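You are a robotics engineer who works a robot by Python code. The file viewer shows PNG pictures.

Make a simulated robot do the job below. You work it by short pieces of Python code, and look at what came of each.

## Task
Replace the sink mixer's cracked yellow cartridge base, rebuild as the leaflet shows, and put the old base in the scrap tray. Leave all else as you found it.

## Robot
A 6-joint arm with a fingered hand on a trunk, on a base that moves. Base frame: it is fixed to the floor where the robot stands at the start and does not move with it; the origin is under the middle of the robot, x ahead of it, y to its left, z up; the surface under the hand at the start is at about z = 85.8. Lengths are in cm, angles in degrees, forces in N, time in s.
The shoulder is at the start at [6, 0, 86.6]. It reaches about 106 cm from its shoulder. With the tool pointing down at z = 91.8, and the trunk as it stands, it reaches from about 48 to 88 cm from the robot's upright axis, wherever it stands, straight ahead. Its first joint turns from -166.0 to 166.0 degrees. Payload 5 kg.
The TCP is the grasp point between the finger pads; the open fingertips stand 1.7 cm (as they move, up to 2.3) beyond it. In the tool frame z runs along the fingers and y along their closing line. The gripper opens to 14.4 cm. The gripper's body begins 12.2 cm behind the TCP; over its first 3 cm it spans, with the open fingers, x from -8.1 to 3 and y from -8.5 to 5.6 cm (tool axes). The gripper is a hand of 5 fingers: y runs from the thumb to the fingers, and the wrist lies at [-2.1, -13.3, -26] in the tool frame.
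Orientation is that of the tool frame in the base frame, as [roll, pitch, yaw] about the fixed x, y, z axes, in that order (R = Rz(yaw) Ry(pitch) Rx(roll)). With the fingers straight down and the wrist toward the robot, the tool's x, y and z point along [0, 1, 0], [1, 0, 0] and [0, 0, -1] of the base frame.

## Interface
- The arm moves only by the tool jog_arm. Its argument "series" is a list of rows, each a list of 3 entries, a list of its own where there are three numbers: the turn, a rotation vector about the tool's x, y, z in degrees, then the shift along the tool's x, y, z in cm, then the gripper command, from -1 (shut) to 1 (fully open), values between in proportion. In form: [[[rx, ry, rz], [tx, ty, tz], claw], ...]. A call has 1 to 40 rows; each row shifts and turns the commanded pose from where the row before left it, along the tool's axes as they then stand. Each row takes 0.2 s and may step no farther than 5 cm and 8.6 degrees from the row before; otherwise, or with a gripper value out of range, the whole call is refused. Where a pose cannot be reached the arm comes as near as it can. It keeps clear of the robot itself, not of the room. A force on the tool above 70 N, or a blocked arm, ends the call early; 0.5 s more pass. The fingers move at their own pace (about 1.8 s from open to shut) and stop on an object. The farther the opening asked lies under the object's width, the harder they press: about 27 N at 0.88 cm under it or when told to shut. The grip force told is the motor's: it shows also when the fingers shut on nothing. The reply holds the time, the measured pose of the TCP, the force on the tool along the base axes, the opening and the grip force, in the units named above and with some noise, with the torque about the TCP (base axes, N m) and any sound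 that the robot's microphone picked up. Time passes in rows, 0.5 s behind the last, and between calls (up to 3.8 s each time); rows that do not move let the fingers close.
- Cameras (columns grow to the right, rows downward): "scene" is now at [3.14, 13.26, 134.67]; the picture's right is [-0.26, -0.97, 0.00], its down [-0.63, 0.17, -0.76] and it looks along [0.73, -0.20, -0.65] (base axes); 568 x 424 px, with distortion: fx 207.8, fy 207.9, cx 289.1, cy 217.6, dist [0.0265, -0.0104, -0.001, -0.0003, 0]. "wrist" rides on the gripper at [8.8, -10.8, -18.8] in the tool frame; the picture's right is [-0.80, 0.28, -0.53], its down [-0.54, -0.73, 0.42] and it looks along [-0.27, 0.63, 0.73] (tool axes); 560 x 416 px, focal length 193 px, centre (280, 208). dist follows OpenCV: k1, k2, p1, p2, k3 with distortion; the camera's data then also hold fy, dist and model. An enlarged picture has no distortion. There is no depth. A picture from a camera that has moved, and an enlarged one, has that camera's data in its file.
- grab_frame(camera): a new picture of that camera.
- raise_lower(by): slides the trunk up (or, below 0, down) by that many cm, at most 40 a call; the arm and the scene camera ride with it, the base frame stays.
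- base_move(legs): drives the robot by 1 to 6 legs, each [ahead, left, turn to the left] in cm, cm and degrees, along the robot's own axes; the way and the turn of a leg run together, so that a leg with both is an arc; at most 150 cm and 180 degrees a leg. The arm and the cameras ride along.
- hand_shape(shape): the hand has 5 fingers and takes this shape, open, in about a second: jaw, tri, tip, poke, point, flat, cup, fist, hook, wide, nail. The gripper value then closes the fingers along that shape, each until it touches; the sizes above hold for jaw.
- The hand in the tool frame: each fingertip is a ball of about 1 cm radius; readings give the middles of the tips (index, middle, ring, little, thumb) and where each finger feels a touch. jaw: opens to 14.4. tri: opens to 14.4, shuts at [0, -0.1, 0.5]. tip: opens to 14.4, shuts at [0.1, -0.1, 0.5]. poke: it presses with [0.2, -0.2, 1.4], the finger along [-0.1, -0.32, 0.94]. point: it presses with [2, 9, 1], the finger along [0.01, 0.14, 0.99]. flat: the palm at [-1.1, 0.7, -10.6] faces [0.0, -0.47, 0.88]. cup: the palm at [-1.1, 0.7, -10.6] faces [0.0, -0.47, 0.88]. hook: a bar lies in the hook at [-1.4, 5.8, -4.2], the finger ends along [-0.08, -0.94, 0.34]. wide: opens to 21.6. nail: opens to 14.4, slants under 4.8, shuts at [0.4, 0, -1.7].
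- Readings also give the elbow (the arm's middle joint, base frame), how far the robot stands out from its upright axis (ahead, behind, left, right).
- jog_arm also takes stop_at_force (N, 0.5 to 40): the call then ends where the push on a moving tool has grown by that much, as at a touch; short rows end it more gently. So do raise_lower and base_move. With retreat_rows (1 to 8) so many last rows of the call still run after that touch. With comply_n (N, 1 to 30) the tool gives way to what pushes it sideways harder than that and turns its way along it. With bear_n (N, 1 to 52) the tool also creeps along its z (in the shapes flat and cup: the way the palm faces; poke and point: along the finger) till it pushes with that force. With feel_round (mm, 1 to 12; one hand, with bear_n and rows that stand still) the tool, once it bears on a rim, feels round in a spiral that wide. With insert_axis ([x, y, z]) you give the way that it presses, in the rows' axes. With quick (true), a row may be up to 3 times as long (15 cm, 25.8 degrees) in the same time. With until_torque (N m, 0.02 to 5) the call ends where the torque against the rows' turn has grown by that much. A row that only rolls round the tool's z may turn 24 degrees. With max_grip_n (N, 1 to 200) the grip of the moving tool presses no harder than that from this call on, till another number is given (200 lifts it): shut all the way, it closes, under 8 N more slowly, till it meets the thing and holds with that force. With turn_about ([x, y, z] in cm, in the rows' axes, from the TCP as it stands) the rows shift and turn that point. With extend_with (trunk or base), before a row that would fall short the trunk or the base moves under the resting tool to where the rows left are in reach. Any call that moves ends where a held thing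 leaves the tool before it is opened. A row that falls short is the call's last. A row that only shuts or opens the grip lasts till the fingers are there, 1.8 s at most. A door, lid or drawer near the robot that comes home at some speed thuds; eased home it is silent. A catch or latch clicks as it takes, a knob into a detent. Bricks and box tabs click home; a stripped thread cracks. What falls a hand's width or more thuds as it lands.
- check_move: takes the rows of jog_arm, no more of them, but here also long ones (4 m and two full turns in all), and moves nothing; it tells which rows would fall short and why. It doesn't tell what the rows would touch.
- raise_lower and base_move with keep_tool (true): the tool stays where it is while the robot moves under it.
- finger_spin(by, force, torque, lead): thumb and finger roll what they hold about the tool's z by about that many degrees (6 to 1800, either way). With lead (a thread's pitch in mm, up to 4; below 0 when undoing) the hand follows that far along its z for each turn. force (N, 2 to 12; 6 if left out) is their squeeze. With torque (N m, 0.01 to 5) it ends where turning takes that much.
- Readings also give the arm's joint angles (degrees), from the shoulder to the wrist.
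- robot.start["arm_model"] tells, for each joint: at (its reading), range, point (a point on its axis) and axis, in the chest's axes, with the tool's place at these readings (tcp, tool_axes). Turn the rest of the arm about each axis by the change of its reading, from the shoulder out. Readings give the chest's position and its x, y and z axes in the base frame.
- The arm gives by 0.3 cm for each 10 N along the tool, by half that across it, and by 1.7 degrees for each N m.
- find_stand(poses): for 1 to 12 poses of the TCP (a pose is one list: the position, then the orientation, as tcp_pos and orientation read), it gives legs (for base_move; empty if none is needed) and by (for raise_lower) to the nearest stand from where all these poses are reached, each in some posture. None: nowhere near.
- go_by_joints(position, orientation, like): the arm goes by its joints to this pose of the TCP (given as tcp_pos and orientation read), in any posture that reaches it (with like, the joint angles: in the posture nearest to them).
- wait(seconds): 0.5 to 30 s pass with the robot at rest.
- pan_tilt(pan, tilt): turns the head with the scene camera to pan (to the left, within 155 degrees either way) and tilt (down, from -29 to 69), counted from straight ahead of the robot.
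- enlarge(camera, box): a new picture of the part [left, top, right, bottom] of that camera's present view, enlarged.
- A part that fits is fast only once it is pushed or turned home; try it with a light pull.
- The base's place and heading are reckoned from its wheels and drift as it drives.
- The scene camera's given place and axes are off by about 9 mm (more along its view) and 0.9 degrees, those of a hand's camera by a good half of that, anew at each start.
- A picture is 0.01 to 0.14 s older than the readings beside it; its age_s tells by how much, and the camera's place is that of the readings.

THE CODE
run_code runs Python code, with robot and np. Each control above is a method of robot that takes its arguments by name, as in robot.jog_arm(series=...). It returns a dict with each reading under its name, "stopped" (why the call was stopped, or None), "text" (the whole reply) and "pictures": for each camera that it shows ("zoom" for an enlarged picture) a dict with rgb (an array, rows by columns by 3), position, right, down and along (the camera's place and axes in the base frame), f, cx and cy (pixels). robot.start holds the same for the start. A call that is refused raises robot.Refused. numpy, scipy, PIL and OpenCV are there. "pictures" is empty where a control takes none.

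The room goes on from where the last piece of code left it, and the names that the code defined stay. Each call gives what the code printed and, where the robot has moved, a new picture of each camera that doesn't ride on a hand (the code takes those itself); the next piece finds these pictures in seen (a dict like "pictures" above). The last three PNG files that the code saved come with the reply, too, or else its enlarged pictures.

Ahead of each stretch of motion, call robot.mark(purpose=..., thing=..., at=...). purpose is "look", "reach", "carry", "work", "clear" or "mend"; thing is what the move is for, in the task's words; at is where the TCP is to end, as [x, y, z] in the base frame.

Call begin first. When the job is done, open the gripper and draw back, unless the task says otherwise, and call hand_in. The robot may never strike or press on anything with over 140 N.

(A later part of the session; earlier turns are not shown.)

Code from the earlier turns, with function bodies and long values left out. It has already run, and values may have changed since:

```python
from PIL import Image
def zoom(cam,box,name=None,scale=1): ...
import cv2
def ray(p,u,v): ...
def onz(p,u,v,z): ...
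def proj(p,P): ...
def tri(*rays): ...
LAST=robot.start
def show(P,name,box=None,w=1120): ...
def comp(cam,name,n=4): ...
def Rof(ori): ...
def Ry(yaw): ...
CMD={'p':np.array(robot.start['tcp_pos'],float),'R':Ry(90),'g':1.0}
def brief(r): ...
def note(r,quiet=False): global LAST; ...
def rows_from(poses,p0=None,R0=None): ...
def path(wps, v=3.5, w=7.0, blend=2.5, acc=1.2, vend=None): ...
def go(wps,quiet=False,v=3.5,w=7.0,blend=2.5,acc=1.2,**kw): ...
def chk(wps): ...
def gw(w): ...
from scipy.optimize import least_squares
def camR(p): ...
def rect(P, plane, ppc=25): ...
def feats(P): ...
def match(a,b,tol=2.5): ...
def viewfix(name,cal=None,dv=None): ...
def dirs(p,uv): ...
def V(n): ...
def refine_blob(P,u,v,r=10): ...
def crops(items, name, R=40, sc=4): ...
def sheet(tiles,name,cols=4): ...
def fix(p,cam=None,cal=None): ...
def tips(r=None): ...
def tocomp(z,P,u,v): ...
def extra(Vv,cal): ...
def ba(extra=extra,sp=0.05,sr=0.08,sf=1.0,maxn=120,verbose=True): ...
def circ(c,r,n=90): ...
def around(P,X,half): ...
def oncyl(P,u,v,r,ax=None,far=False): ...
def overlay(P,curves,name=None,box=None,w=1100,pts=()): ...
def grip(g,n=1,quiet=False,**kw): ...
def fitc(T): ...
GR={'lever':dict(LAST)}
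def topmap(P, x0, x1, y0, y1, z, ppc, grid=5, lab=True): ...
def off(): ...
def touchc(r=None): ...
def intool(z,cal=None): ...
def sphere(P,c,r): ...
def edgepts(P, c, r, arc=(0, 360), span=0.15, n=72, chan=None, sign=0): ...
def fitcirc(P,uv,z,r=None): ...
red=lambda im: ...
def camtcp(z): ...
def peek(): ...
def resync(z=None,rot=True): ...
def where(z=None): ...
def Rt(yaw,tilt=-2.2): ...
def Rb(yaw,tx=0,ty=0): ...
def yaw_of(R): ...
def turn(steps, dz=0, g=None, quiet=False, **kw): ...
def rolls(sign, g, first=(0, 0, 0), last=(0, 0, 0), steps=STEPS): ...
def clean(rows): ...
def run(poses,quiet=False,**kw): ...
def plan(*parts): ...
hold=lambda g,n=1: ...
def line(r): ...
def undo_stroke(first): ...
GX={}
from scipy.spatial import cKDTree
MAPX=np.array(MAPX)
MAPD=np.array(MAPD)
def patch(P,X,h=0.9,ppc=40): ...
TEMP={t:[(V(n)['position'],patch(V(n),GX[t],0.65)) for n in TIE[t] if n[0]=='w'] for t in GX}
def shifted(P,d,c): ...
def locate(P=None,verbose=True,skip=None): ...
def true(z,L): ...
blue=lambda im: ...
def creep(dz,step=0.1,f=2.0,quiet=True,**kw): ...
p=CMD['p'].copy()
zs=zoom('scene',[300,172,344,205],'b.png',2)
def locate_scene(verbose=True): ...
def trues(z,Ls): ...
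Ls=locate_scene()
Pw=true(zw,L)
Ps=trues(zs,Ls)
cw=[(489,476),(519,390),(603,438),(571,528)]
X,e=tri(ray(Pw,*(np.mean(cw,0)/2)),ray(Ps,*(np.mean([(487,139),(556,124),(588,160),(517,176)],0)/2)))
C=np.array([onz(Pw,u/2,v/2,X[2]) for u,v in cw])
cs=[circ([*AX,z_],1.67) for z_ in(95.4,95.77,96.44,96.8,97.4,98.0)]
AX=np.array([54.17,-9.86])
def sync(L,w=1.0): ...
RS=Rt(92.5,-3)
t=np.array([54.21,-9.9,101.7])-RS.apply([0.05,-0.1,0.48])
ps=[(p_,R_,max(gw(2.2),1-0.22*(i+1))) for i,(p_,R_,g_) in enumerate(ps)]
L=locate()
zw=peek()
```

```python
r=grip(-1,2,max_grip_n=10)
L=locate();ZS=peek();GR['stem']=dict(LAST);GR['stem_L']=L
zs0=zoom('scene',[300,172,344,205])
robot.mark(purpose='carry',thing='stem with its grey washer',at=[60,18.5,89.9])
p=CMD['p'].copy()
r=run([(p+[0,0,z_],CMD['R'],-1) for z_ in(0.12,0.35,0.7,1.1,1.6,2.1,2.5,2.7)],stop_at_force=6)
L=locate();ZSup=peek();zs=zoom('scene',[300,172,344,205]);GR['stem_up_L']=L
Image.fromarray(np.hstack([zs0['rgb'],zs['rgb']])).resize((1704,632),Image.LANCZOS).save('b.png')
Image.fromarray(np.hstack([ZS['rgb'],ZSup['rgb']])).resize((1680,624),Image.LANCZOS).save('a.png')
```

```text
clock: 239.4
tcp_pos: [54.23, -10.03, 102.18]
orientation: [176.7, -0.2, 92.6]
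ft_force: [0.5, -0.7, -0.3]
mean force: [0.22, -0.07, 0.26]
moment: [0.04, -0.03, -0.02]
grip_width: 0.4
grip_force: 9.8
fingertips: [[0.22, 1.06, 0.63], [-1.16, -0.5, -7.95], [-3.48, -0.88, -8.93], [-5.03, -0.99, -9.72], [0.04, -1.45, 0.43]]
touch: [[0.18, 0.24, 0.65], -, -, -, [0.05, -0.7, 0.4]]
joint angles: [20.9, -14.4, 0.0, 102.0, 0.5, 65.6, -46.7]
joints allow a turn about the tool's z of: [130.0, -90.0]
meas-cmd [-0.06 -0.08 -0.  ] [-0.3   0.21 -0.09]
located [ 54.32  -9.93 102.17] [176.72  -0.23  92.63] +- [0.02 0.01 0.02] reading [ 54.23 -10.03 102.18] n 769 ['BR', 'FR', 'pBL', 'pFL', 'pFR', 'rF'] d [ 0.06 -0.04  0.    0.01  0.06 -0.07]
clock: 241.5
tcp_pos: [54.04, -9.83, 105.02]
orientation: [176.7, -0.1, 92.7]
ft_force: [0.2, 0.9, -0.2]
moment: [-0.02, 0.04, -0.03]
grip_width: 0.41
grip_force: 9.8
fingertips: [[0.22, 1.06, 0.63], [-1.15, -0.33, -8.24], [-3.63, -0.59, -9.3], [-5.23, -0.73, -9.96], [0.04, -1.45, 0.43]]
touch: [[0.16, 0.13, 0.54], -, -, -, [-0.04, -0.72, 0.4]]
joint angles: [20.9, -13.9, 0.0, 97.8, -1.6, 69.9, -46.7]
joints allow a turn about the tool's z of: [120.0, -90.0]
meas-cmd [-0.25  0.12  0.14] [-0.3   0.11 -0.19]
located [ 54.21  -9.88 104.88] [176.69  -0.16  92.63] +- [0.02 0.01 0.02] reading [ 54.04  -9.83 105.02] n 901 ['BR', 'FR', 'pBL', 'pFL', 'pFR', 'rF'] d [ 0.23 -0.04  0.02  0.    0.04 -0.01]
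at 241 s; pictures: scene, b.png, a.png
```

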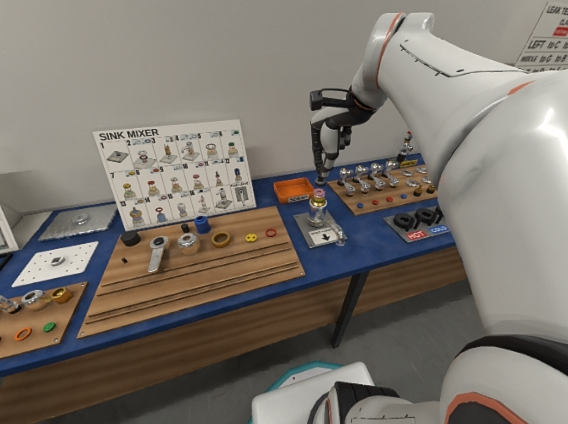

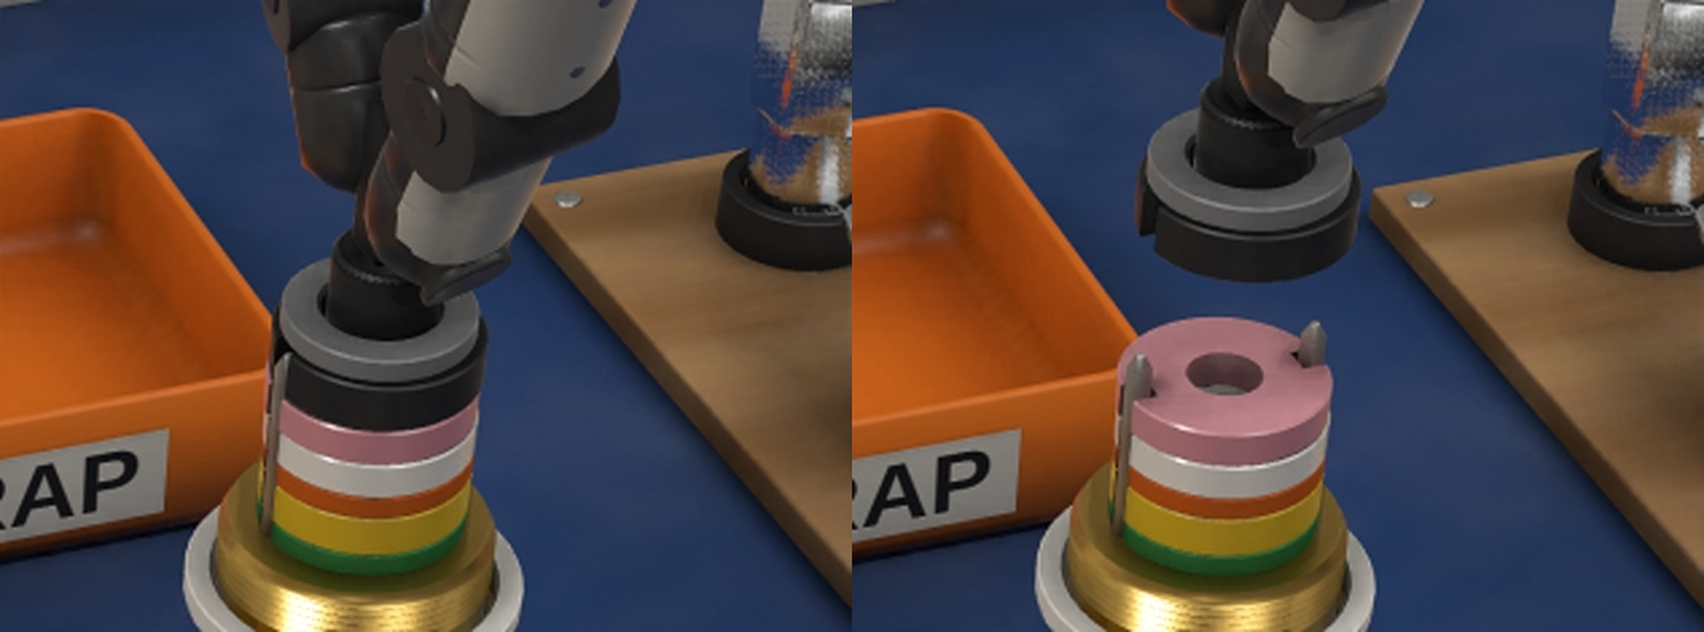

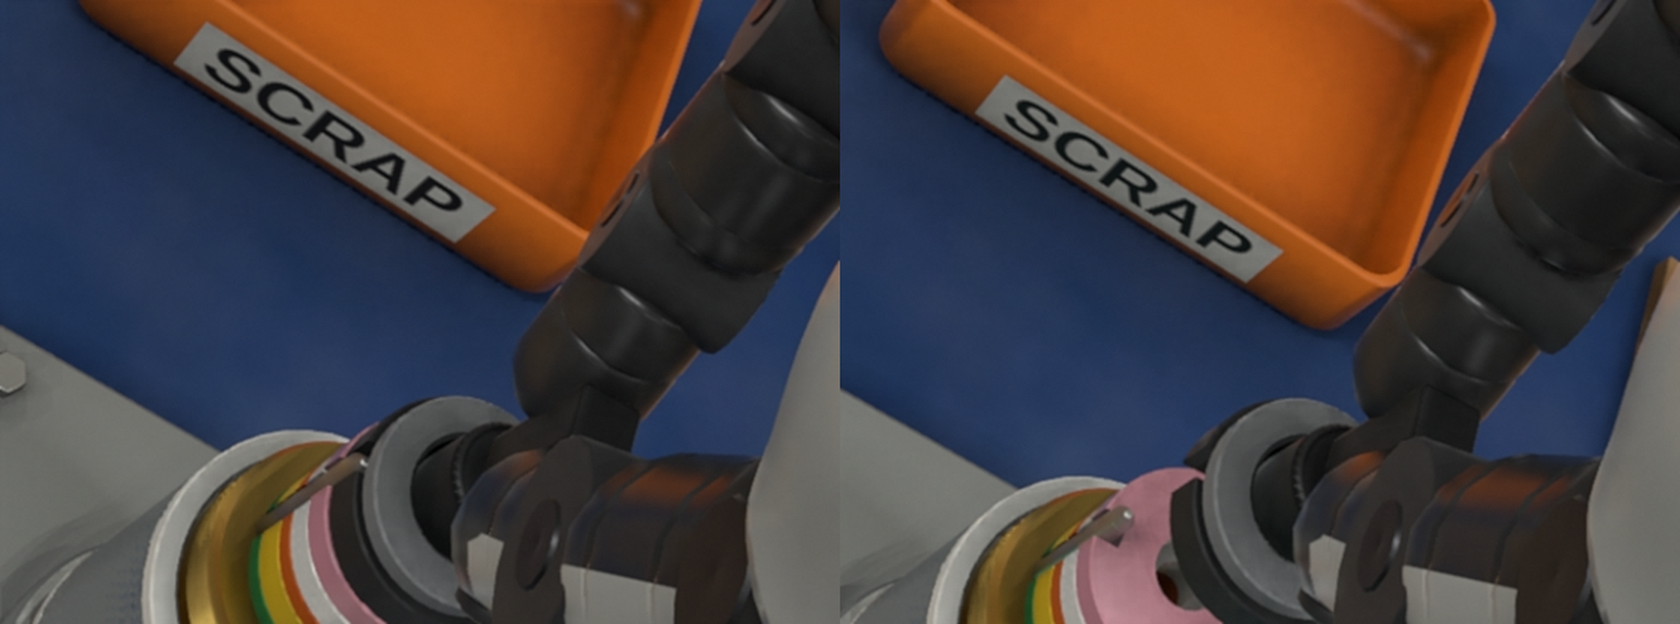

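```python
r=go([((55.5,-2,104.5),None,None),((60,18.5,96),None,None),((60,18.5,90.4),None,None)],blend=5,quiet=True,acc=0.9);line(r)
r=creep(-0.8,0.1,2.2)
L=locate();ZSd=peek();GR['stem_down']=dict(LAST);GR['stem_down_L']=L;print(CMD['p'])
Image.fromarray(np.hstack([ZSup['rgb'],ZSd['rgb']])).resize((1680,624),Image.LANCZOS).save('a.png')
```

```text
244.8 [59.84, 18.63, 90.42] [176.8, -0.1, 92.7] F [-0.3, 0.5, 0.3] mean None M [-0.03, 0.02, -0.02] w 0.37 9.7 None None
STOPPED: stopped in row 8: the force on the tool changed by as much as was asked; the commanded pose now lies on the row's line, as far along as the tool got
246.9 [59.92, 18.66, 90.01] [176.9, -0.1, 92.7] F [0.3, -0.2, 0.5] mean None M [-0.06, -0.03, 0.02] w 0.37 9.5 None stopped in row 8: the force on the tool changed by as much as was asked; the commanded pose now lies on the row's line, as far along as the tool got
located [60.03 18.75 89.89] [177.02  -0.12  92.66] +- [0.03 0.02 0.03] reading [59.92 18.66 90.01] n 1380 [] d [ 0.13 -0.01 -0.06 -0.09  0.06 -0.04]
[60.   18.5  89.99]
at 247 s; pictures: scene, a.png
```

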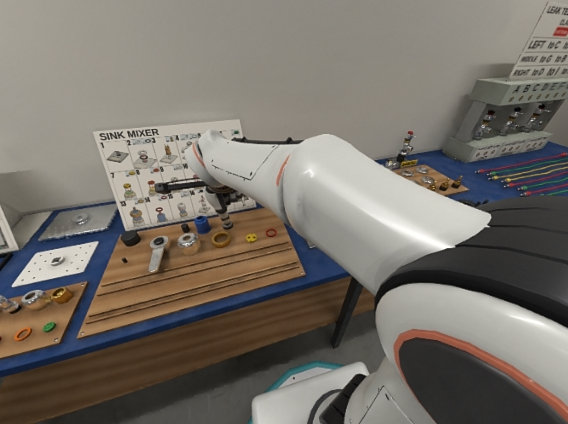

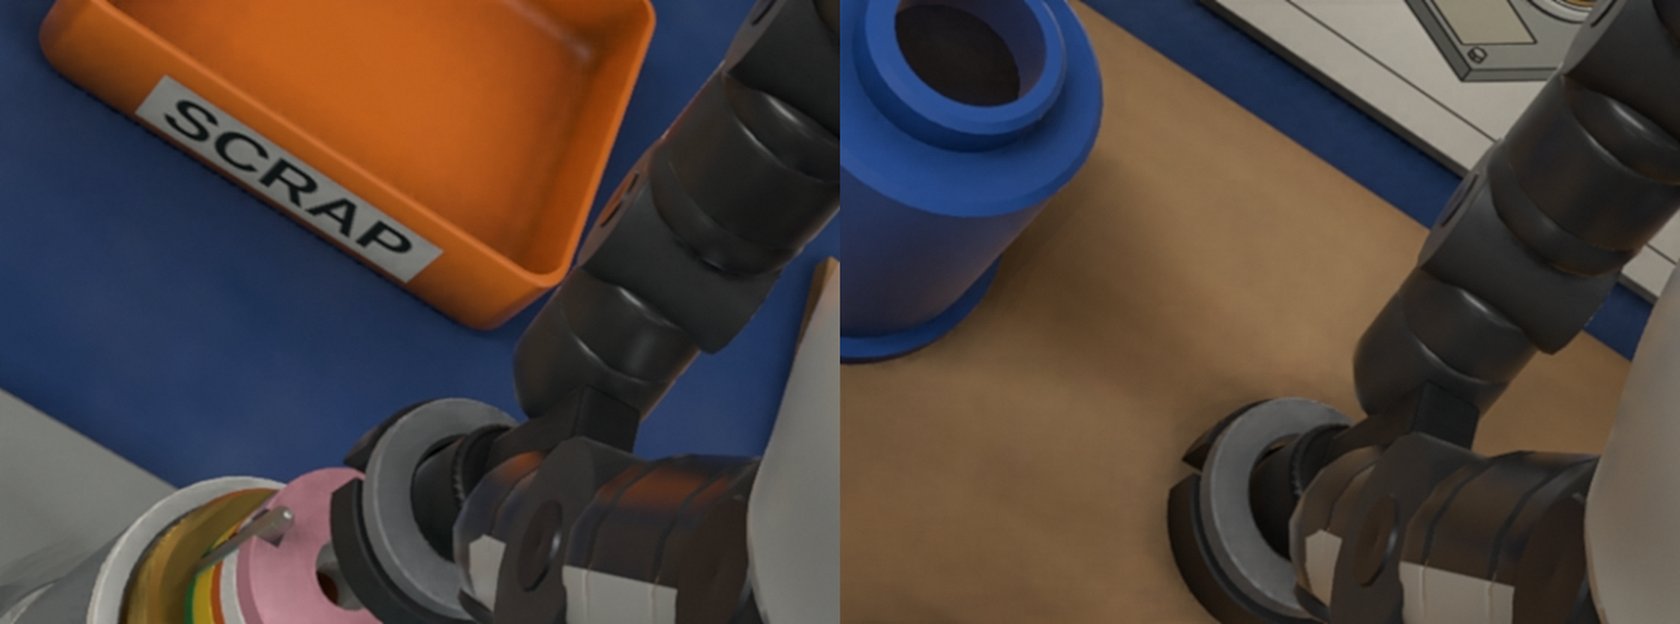

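```python
robot.mark(purpose='clear',thing='stem with its grey washer',at=[60,18.5,95])
r=grip(gw(2.2),1,quiet=True)
robot.mark(purpose='reach',thing='pink disc',at=[54.17,-9.86,98.2])
CMD['p']=CMD['p']+[0,0.05,-0.08]
p=CMD['p'].copy()
r=go([(p+[0,0,4],None,gw(2.6)),((55.5,-1,104),Rt(92.5,-1),gw(8)),((*AX,104),Rt(92.5,0),gw(11))],blend=4,quiet=True)
note(robot.hand_shape(shape='nail'));CMD['g']=1.0
ps=path([((*AX,101.3),Rt(92.5,0),gw(4.3))],v=0.45,acc=0.4)
ps=[(p_,R_,max(gw(4.3),1-0.24*(i+1))) for i,(p_,R_,g_) in enumerate(ps)]
r=run(ps+[ps[-1]]*2)
L=locate();zw=zoom('wrist',[225,195,315,282],'a.png',2); zs=zoom('scene',[290,165,350,210],'b.png',2)
```

```text
clock: 252.8
tcp_pos: [54.03, -9.88, 104.12]
orientation: [179.7, 0.0, 92.7]
ft_force: [0.7, 0.6, -0.9]
moment: [-0.02, 0.02, -0.01]
grip_width: 13.01
grip_force: 0.0
fingertips: [[0.02, 8.1, 0.41], [-1.33, -0.54, -6.67], [-3.54, -0.99, -7.8], [-5.17, -1.16, -8.81], [0.0, -8.18, 0.33]]
joint angles: [20.1, -12.2, 0.0, 96.4, -4.5, 72.5, -46.2]
clock: 255.6
tcp_pos: [54.05, -9.67, 101.34]
orientation: [179.7, 0.0, 92.7]
ft_force: [-0.5, 0.2, -1.1]
mean force: [0.06, 0.23, 0.02]
moment: [-0.02, -0.03, 0.03]
grip_width: 4.19
grip_force: 0.0
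fingertips: [[0.25, 3.05, -1.73], [-1.17, -0.51, -6.95], [-3.5, -1.05, -8.01], [-5.19, -1.19, -8.92], [0.23, -3.33, -1.7]]
joint angles: [20.0, -12.8, 0.0, 100.9, -2.5, 67.9, -45.8]
joints allow a turn about the tool's z of: [130.0, -90.0]
meas-cmd [-0.12  0.19  0.04] [-0.3  0.  -0.2]
located [ 54.13  -9.87 101.23] [179.78  -0.06  92.67] +- [0.02 0.01 0.02] reading [ 54.05  -9.67 101.34] n 577 ['BR', 'FR', 'pBL', 'pFL', 'pFR'] d [-0.05 -0.08 -0.04 -0.03  0.03 -0.03]
at 256 s; pictures: scene, a.png, b.png
```

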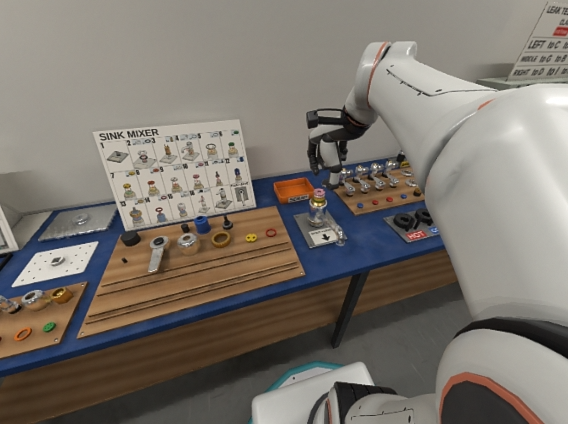

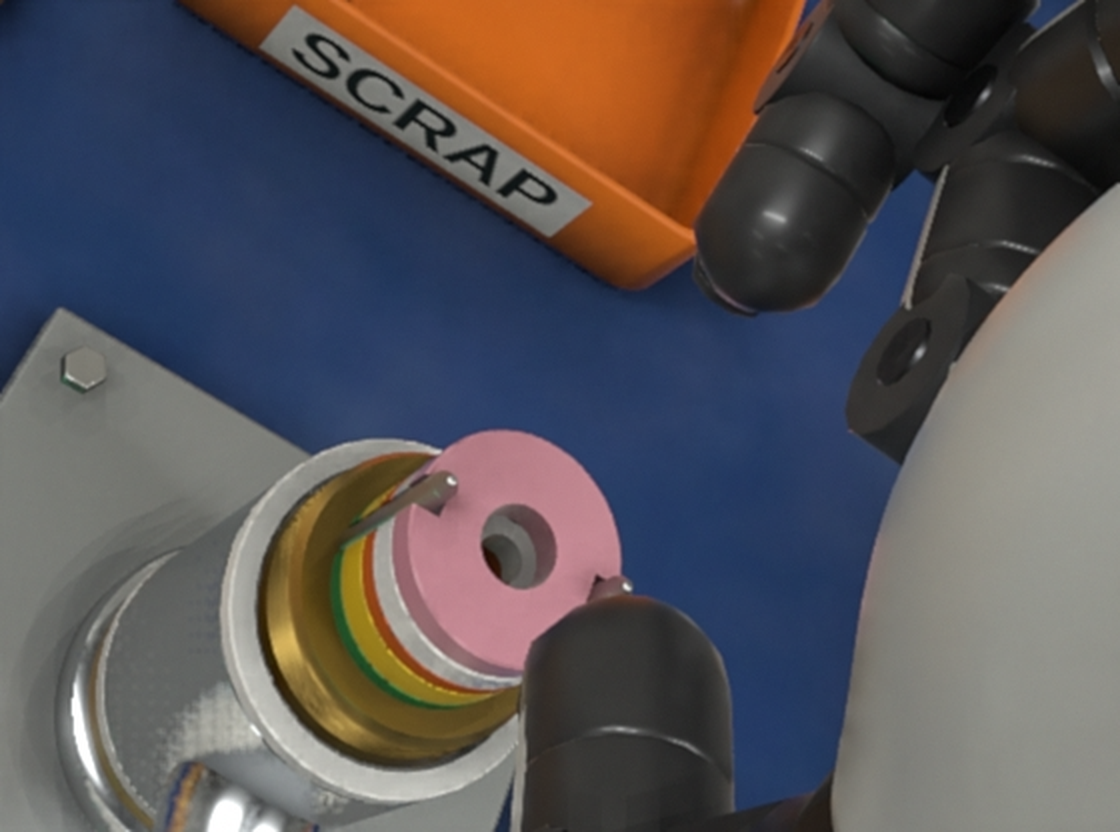

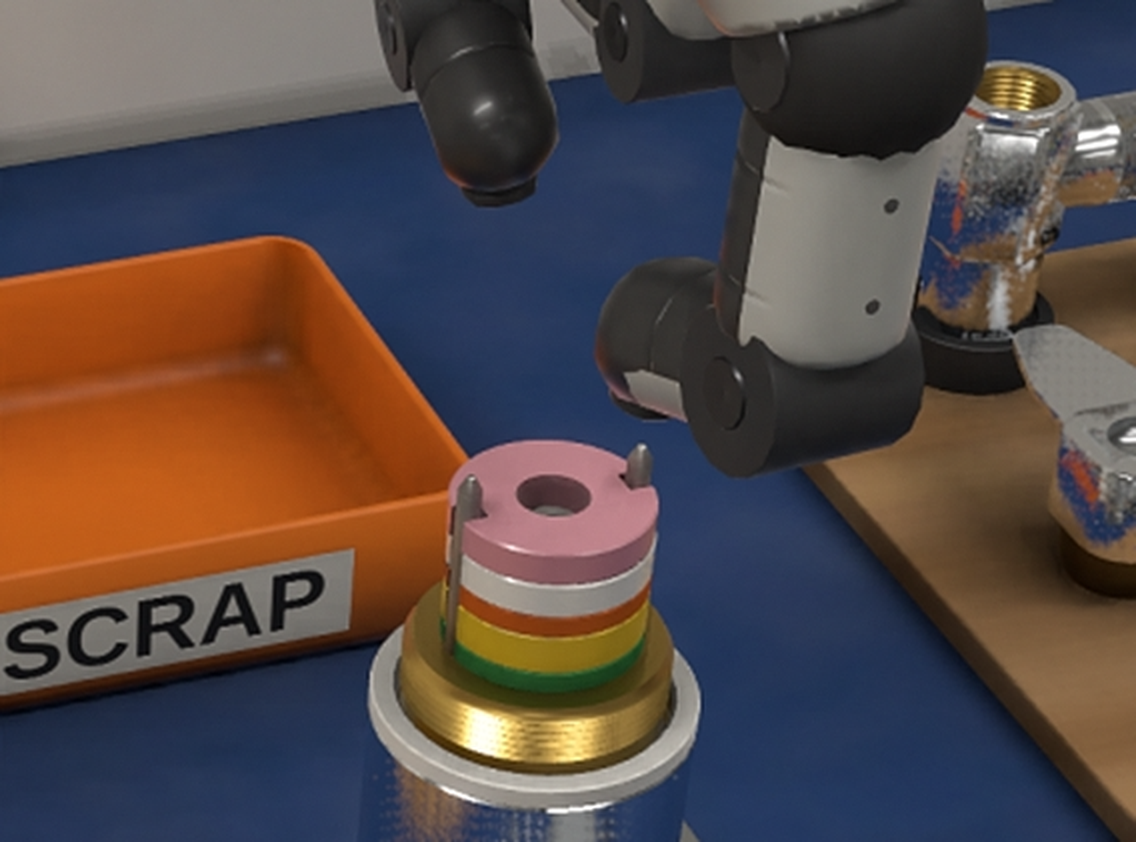

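```python
Ls=locate_scene();Pw=true(zw,L);Ps=trues(zs,Ls)
totool=lambda X,L:L['R'].inv().apply(np.array(X)-L['p'])
X,e=tri(ray(Pw,723/2,302/2),ray(Ps,500/2,206/2));print('nail edge',totool(X,L),e)
X,e=tri(ray(Pw,772/2,240/2),ray(Ps,495/2,132/2));print('ball',totool(X,L),e)
P1,e=tri(ray(Pw,453/2,481/2),ray(Ps,472/2,475/2));print('pin L',P1,e)
P2,e=tri(ray(Pw,629/2,582/2),ray(Ps,642/2,444/2));print('pin R',P2,e)
for z_ in(98.7,98.8): 
    a,b=onz(Pw,453/2,481/2,z_),onz(Pw,629/2,582/2,z_);print(a,b,(a+b)/2,np.linalg.norm(a-b),np.degrees(np.arctan2(*(a-b)[[1,0]])))
pink=lambda im:im[...,0]-im[...,1]
uh=edgepts(Pw,[*AX,98.08],0.6,span=0.15);uhs=edgepts(Ps,[*AX,98.08],0.6,span=0.15)
uo=edgepts(Pw,[*AX,98.08],1.67,arc=(-60,70),span=0.15)
for z_ in(98.0,98.1,98.2): print(z_,fitcirc(Pw,uh,z_),fitcirc(Ps,uhs,z_),fitcirc(Pw,uo,z_))
ft=np.array(LAST['fingertips']);T=L['p']+L['R'].apply(ft)
zw2=zoom('wrist',[265,205,315,243]);zs2_=zoom('scene',[308,166,342,192])
overlay(true(zw2,L),[sphere(Pw,T[0],0.95)],'a.png',w=1120);overlay(trues(zs2_,Ls),[sphere(Ps,T[0],0.95),sphere(Ps,T[4],1.0)],'b.png',w=1120)
Image.fromarray(topmap(Pw,51.7,56.7,-12.4,-7.4,98.08,200,1)).save('c.png')
```

```text
scene located [ 0.02 -0.    0.02 -0.03 -0.    0.  ] 1087 ['BR', 'FR', 'pBL', 'rF', 'FL']
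nail edge [ 0.08  2.69 -0.59] [0.06860445549098756, 0.06860445549099609]
ball [ 0.12  3.15 -1.64] [0.007350731793874693, 0.00735073179388297]
pin L [54.14 -8.38 98.73] [0.0005026423923624266, 0.0005026423923708282]
pin R [ 54.36 -11.32  98.66] [0.011155899263715473, 0.011155899263720747]
[54.15 -8.39 98.7 ] [ 54.34 -11.29  98.7 ] [54.25 -9.84 98.7 ] 2.8996665618479636 93.7427308428787
[54.1  -8.36 98.8 ] [ 54.29 -11.24  98.8 ] [54.19 -9.8  98.8 ] 2.886086486057386 93.74273084287861
98.0 (array([54.26, -9.87,  0.59]), 0.002911397887374323, 72) (array([54.27, -9.87,  0.59]), 0.0030154927971102197, 72) (array([54.22, -9.85,  1.67]), 0.0023211364099690046, 72)
98.1 (array([54.2 , -9.83,  0.59]), 0.0028984125332850996, 72) (array([54.13, -9.8 ,  0.59]), 0.003006656070591418, 72) (array([54.17, -9.82,  1.66]), 0.0023104718546745895, 72)
98.2 (array([54.15, -9.8 ,  0.59]), 0.002885431585815057, 72) (array([53.99, -9.74,  0.59]), 0.002997815753518873, 72) (array([54.12, -9.78,  1.65]), 0.002299810080275577, 72)
at 256 s; pictures: a.png, b.png, c.png
```

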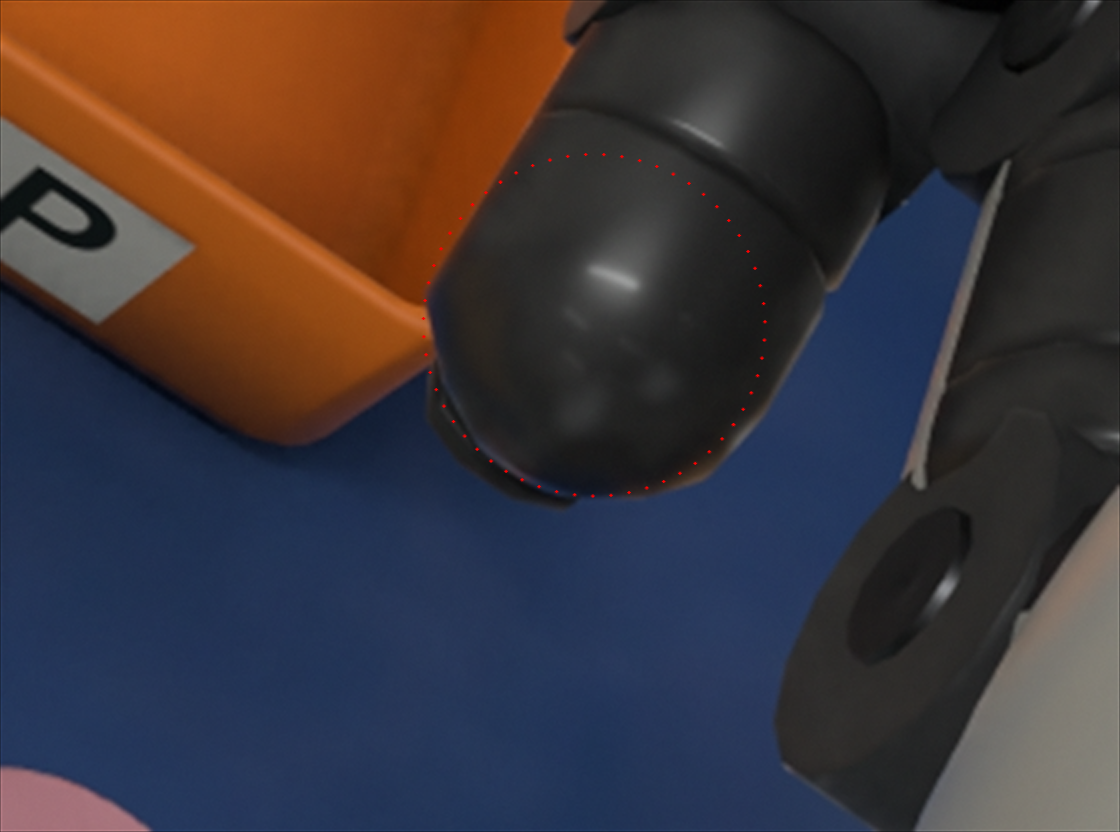

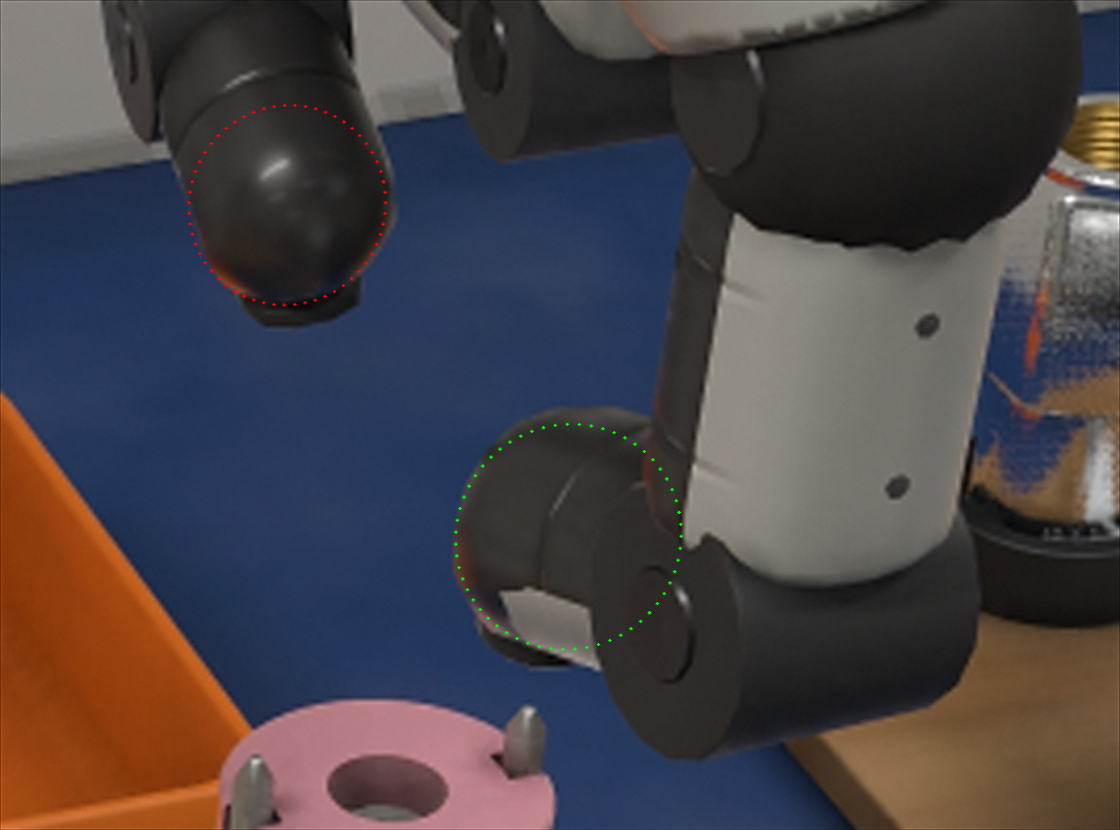

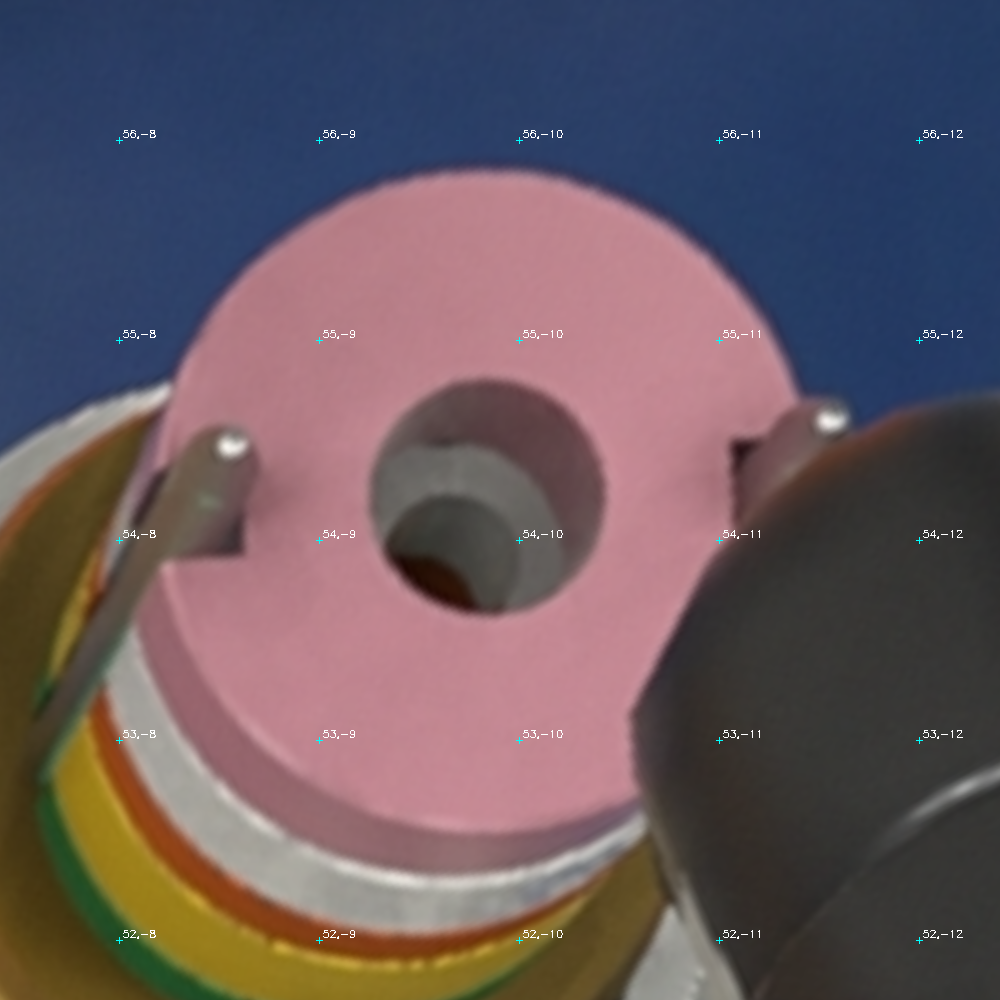

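```python
PC=np.array([54.24,-9.85]);PYAW=93.7
sync(L,0.8)
NP=np.array([0.25,-0.1,-0.6])
RD=Rt(93.6,0.2)
t=np.array([54.23,-9.86,97.72])-RD.apply(NP);print(t)
robot.mark(purpose='reach',thing='pink disc',at=t.tolist())
r=go([(t,RD,gw(3.4))],v=1.0,acc=0.4,quiet=True)
L=locate();print(LAST['fingertips'],LAST['grip_width'])
zw=zoom('wrist',[235,205,315,265],'a.png',2); zs=zoom('scene',[298,178,342,211],'b.png',2)
```

```text
sync [-0.04 -0.01 -0.07]
[ 54.34 -10.1   97.12]
located [ 54.24 -10.09  97.08] [-179.9    -0.14   93.63] +- [0.01 0.01 0.02] reading [ 54.1  -10.01  97.03] n 387 ['BR', 'FR', 'pBL', 'pFL', 'pFR'] d [ 0.12 -0.06 -0.07  0.06 -0.04 -0.03]
[[0.38, 2.77, -1.68], [-1.3, -0.54, -6.68], [-3.47, -0.97, -7.93], [-5.2, -1.18, -8.83], [0.27, -2.71, -1.83]] 3.52
at 257 s; pictures: scene, a.png, b.png
```

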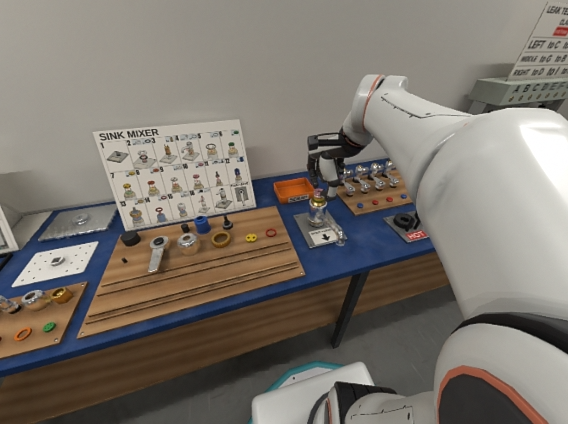

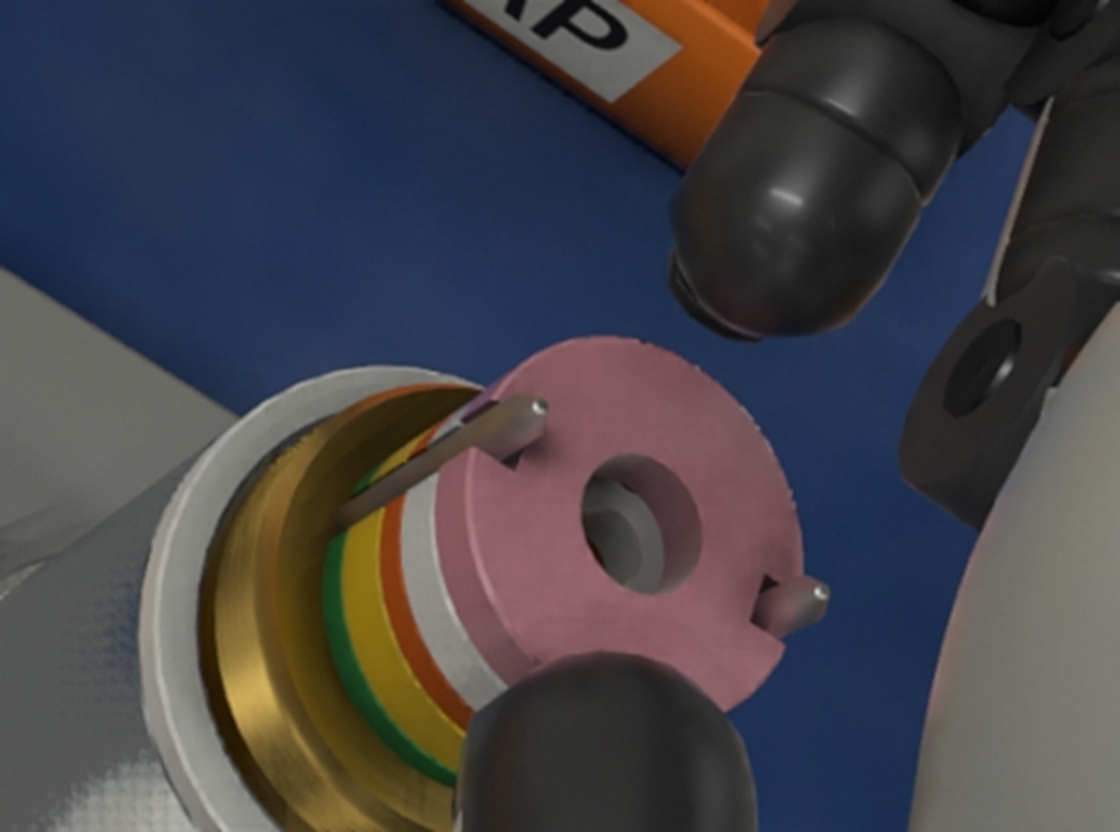

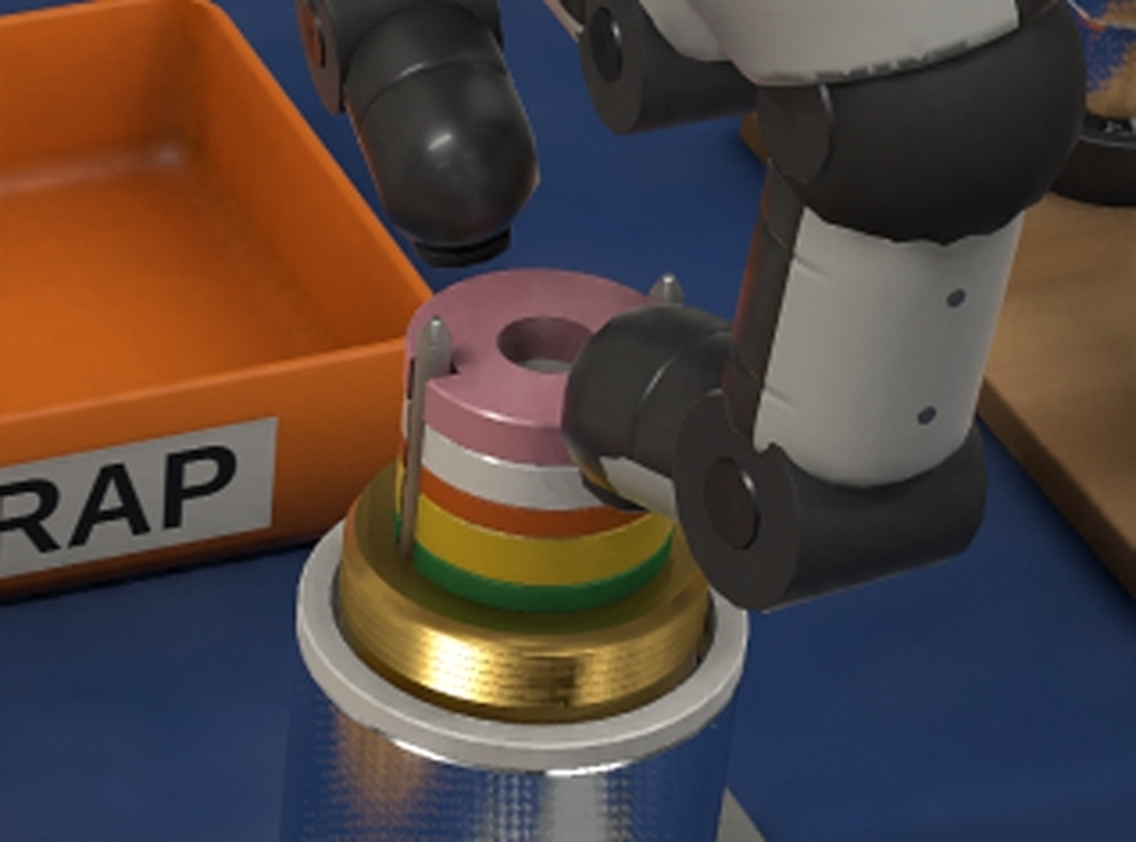

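```python
r=grip(-1,3,max_grip_n=5)
L=locate()
def touches(L):
    return np.array([L['p']+L['R'].apply(t_) for t_ in LAST.get('touch',[]) if t_ is not None])
print(touches(L))
zw=zoom('wrist',[235,205,315,265],'a.png',2); zs=zoom('scene',[298,178,342,211],'b.png',2)
```

```text
clock: 259.4
tcp_pos: [54.13, -10.01, 97.08]
orientation: [-179.9, -0.1, 93.6]
ft_force: [2.2, -0.5, 1.0]
mean force: [0.97, -0.3, 0.83]
moment: [0.01, 0.03, -0.01]
grip_width: 2.44
grip_force: 4.8
fingertips: [[0.34, 2.23, -1.57], [-1.22, -0.48, -8.03], [-3.5, -0.89, -9.0], [-5.19, -0.82, -9.84], [0.31, -2.49, -1.79]]
touch: [[0.31, 1.66, -0.74], -, -, -, [0.02, -1.73, -0.73]]
joint angles: [20.5, -12.5, 0.0, 106.2, 1.1, 62.4, -47.4]
joints allow a turn about the tool's z of: [140.0, -90.0]
meas-cmd [-0.21  0.09 -0.04] [-0.1  0.1 -0. ]
located [ 54.28 -10.09  97.14] [-179.83   -0.15   93.58] +- [0.01 0.01 0.02] reading [ 54.13 -10.01  97.08] n 420 ['BR', 'FR', 'pBL', 'pFL', 'pFR'] d [ 0.12 -0.05 -0.05  0.06  0.03 -0.04]
[[ 55.92  -9.68  97.88]
 [ 52.56 -10.18  97.88]]
at 259 s; pictures: scene, a.png, b.png
```

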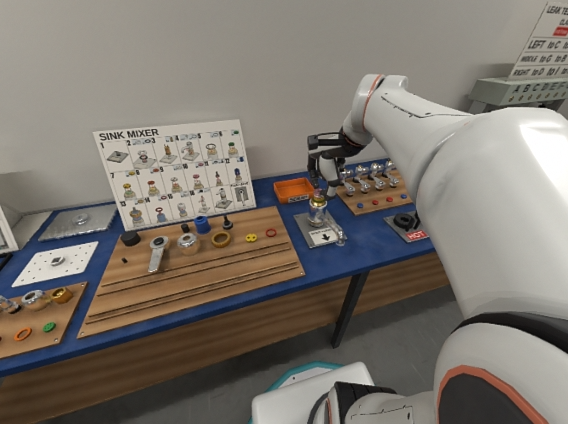

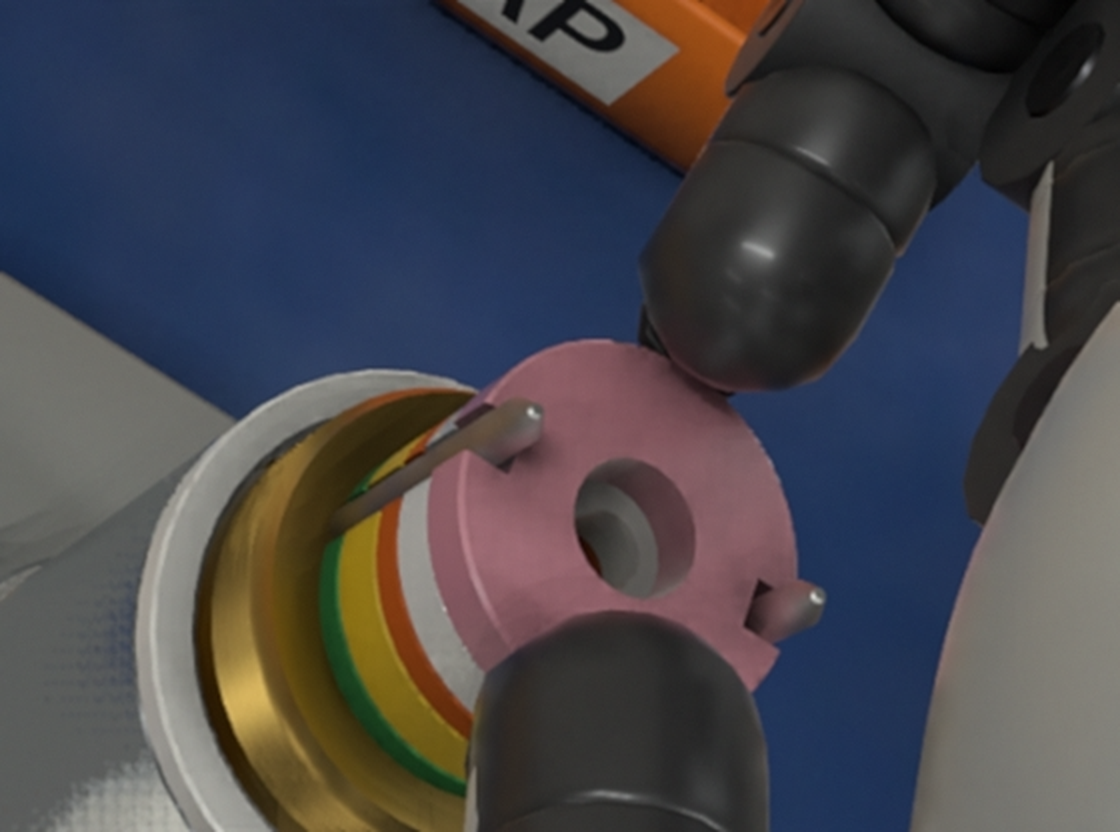

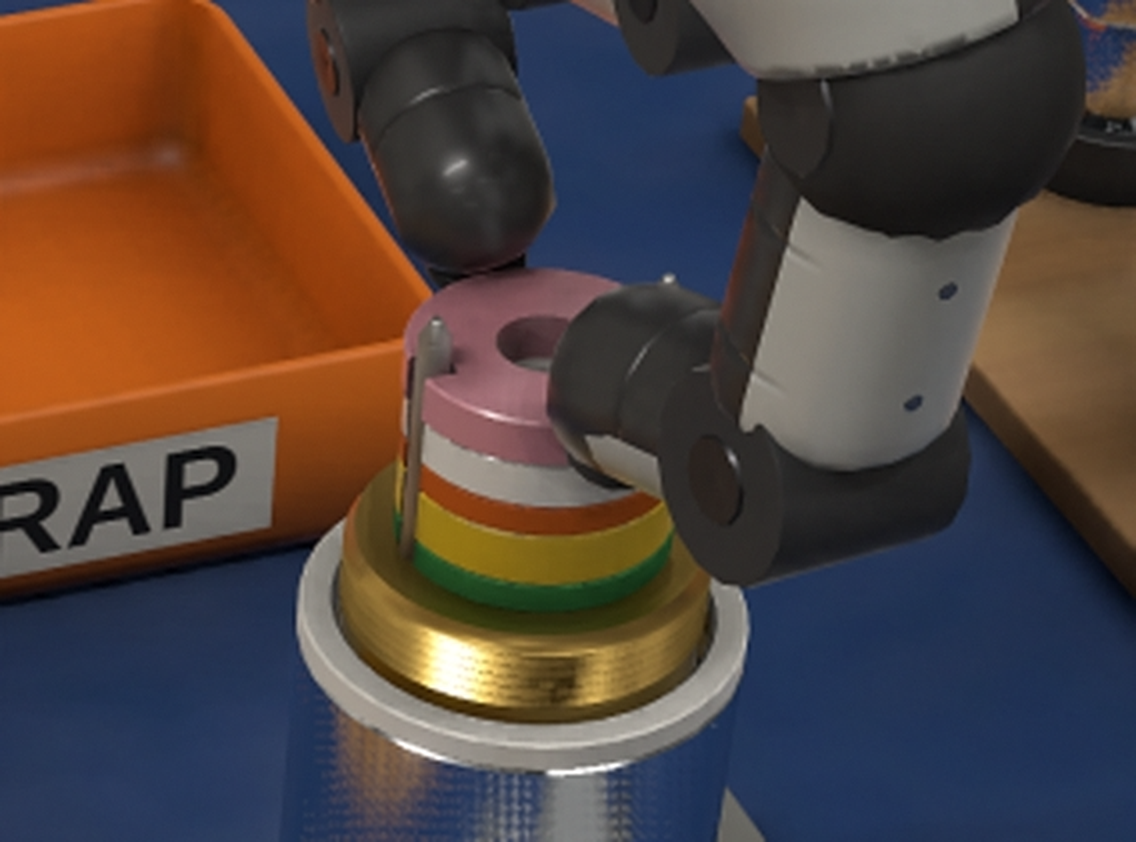

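```python
GR['pink']=dict(LAST);GR['pink_L']=L;ZP=zw
robot.mark(purpose='carry',thing='pink disc',at=[59.5,13.3,85.5])
p=CMD['p'].copy()
r=run([(p+[0.03,0,z_],CMD['R'],-1) for z_ in(0.15,0.4,0.75,1.15,1.6,2.0,2.2)],stop_at_force=4)
L=locate()
zw=zoom('wrist',[235,205,315,265],'a.png',2); zs=zoom('scene',[298,174,342,207],'b.png',2)
```

```text
clock: 261.1
tcp_pos: [54.25, -10.2, 99.35]
orientation: [-179.9, -0.1, 93.6]
ft_force: [0.2, -0.8, -0.8]
moment: [0.02, -0.02, 0.01]
grip_width: 2.4
grip_force: 3.0
fingertips: [[0.34, 2.27, -1.62], [-1.2, -0.46, -7.53], [-3.59, -0.8, -8.7], [-5.17, -0.98, -9.54], [0.31, -2.49, -1.79]]
touch: [[0.33, 1.47, -0.73], -, -, -, [0.22, -1.69, -0.73]]
joint angles: [20.6, -12.1, 0.0, 102.7, -0.6, 65.9, -47.6]
joints allow a turn about the tool's z of: [130.0, -90.0]
meas-cmd [-0.12 -0.1   0.03] [-0.1  0.1 -0. ]
located [ 54.39 -10.2   99.33] [-179.92   -0.17   93.62] +- [0.02 0.01 0.02] reading [ 54.25 -10.2   99.35] n 457 ['BR', 'FR', 'pBL', 'pFL', 'pFR'] d [ 0.08 -0.1  -0.07  0.02 -0.04  0.04]
at 261 s; pictures: scene, a.png, b.png
```

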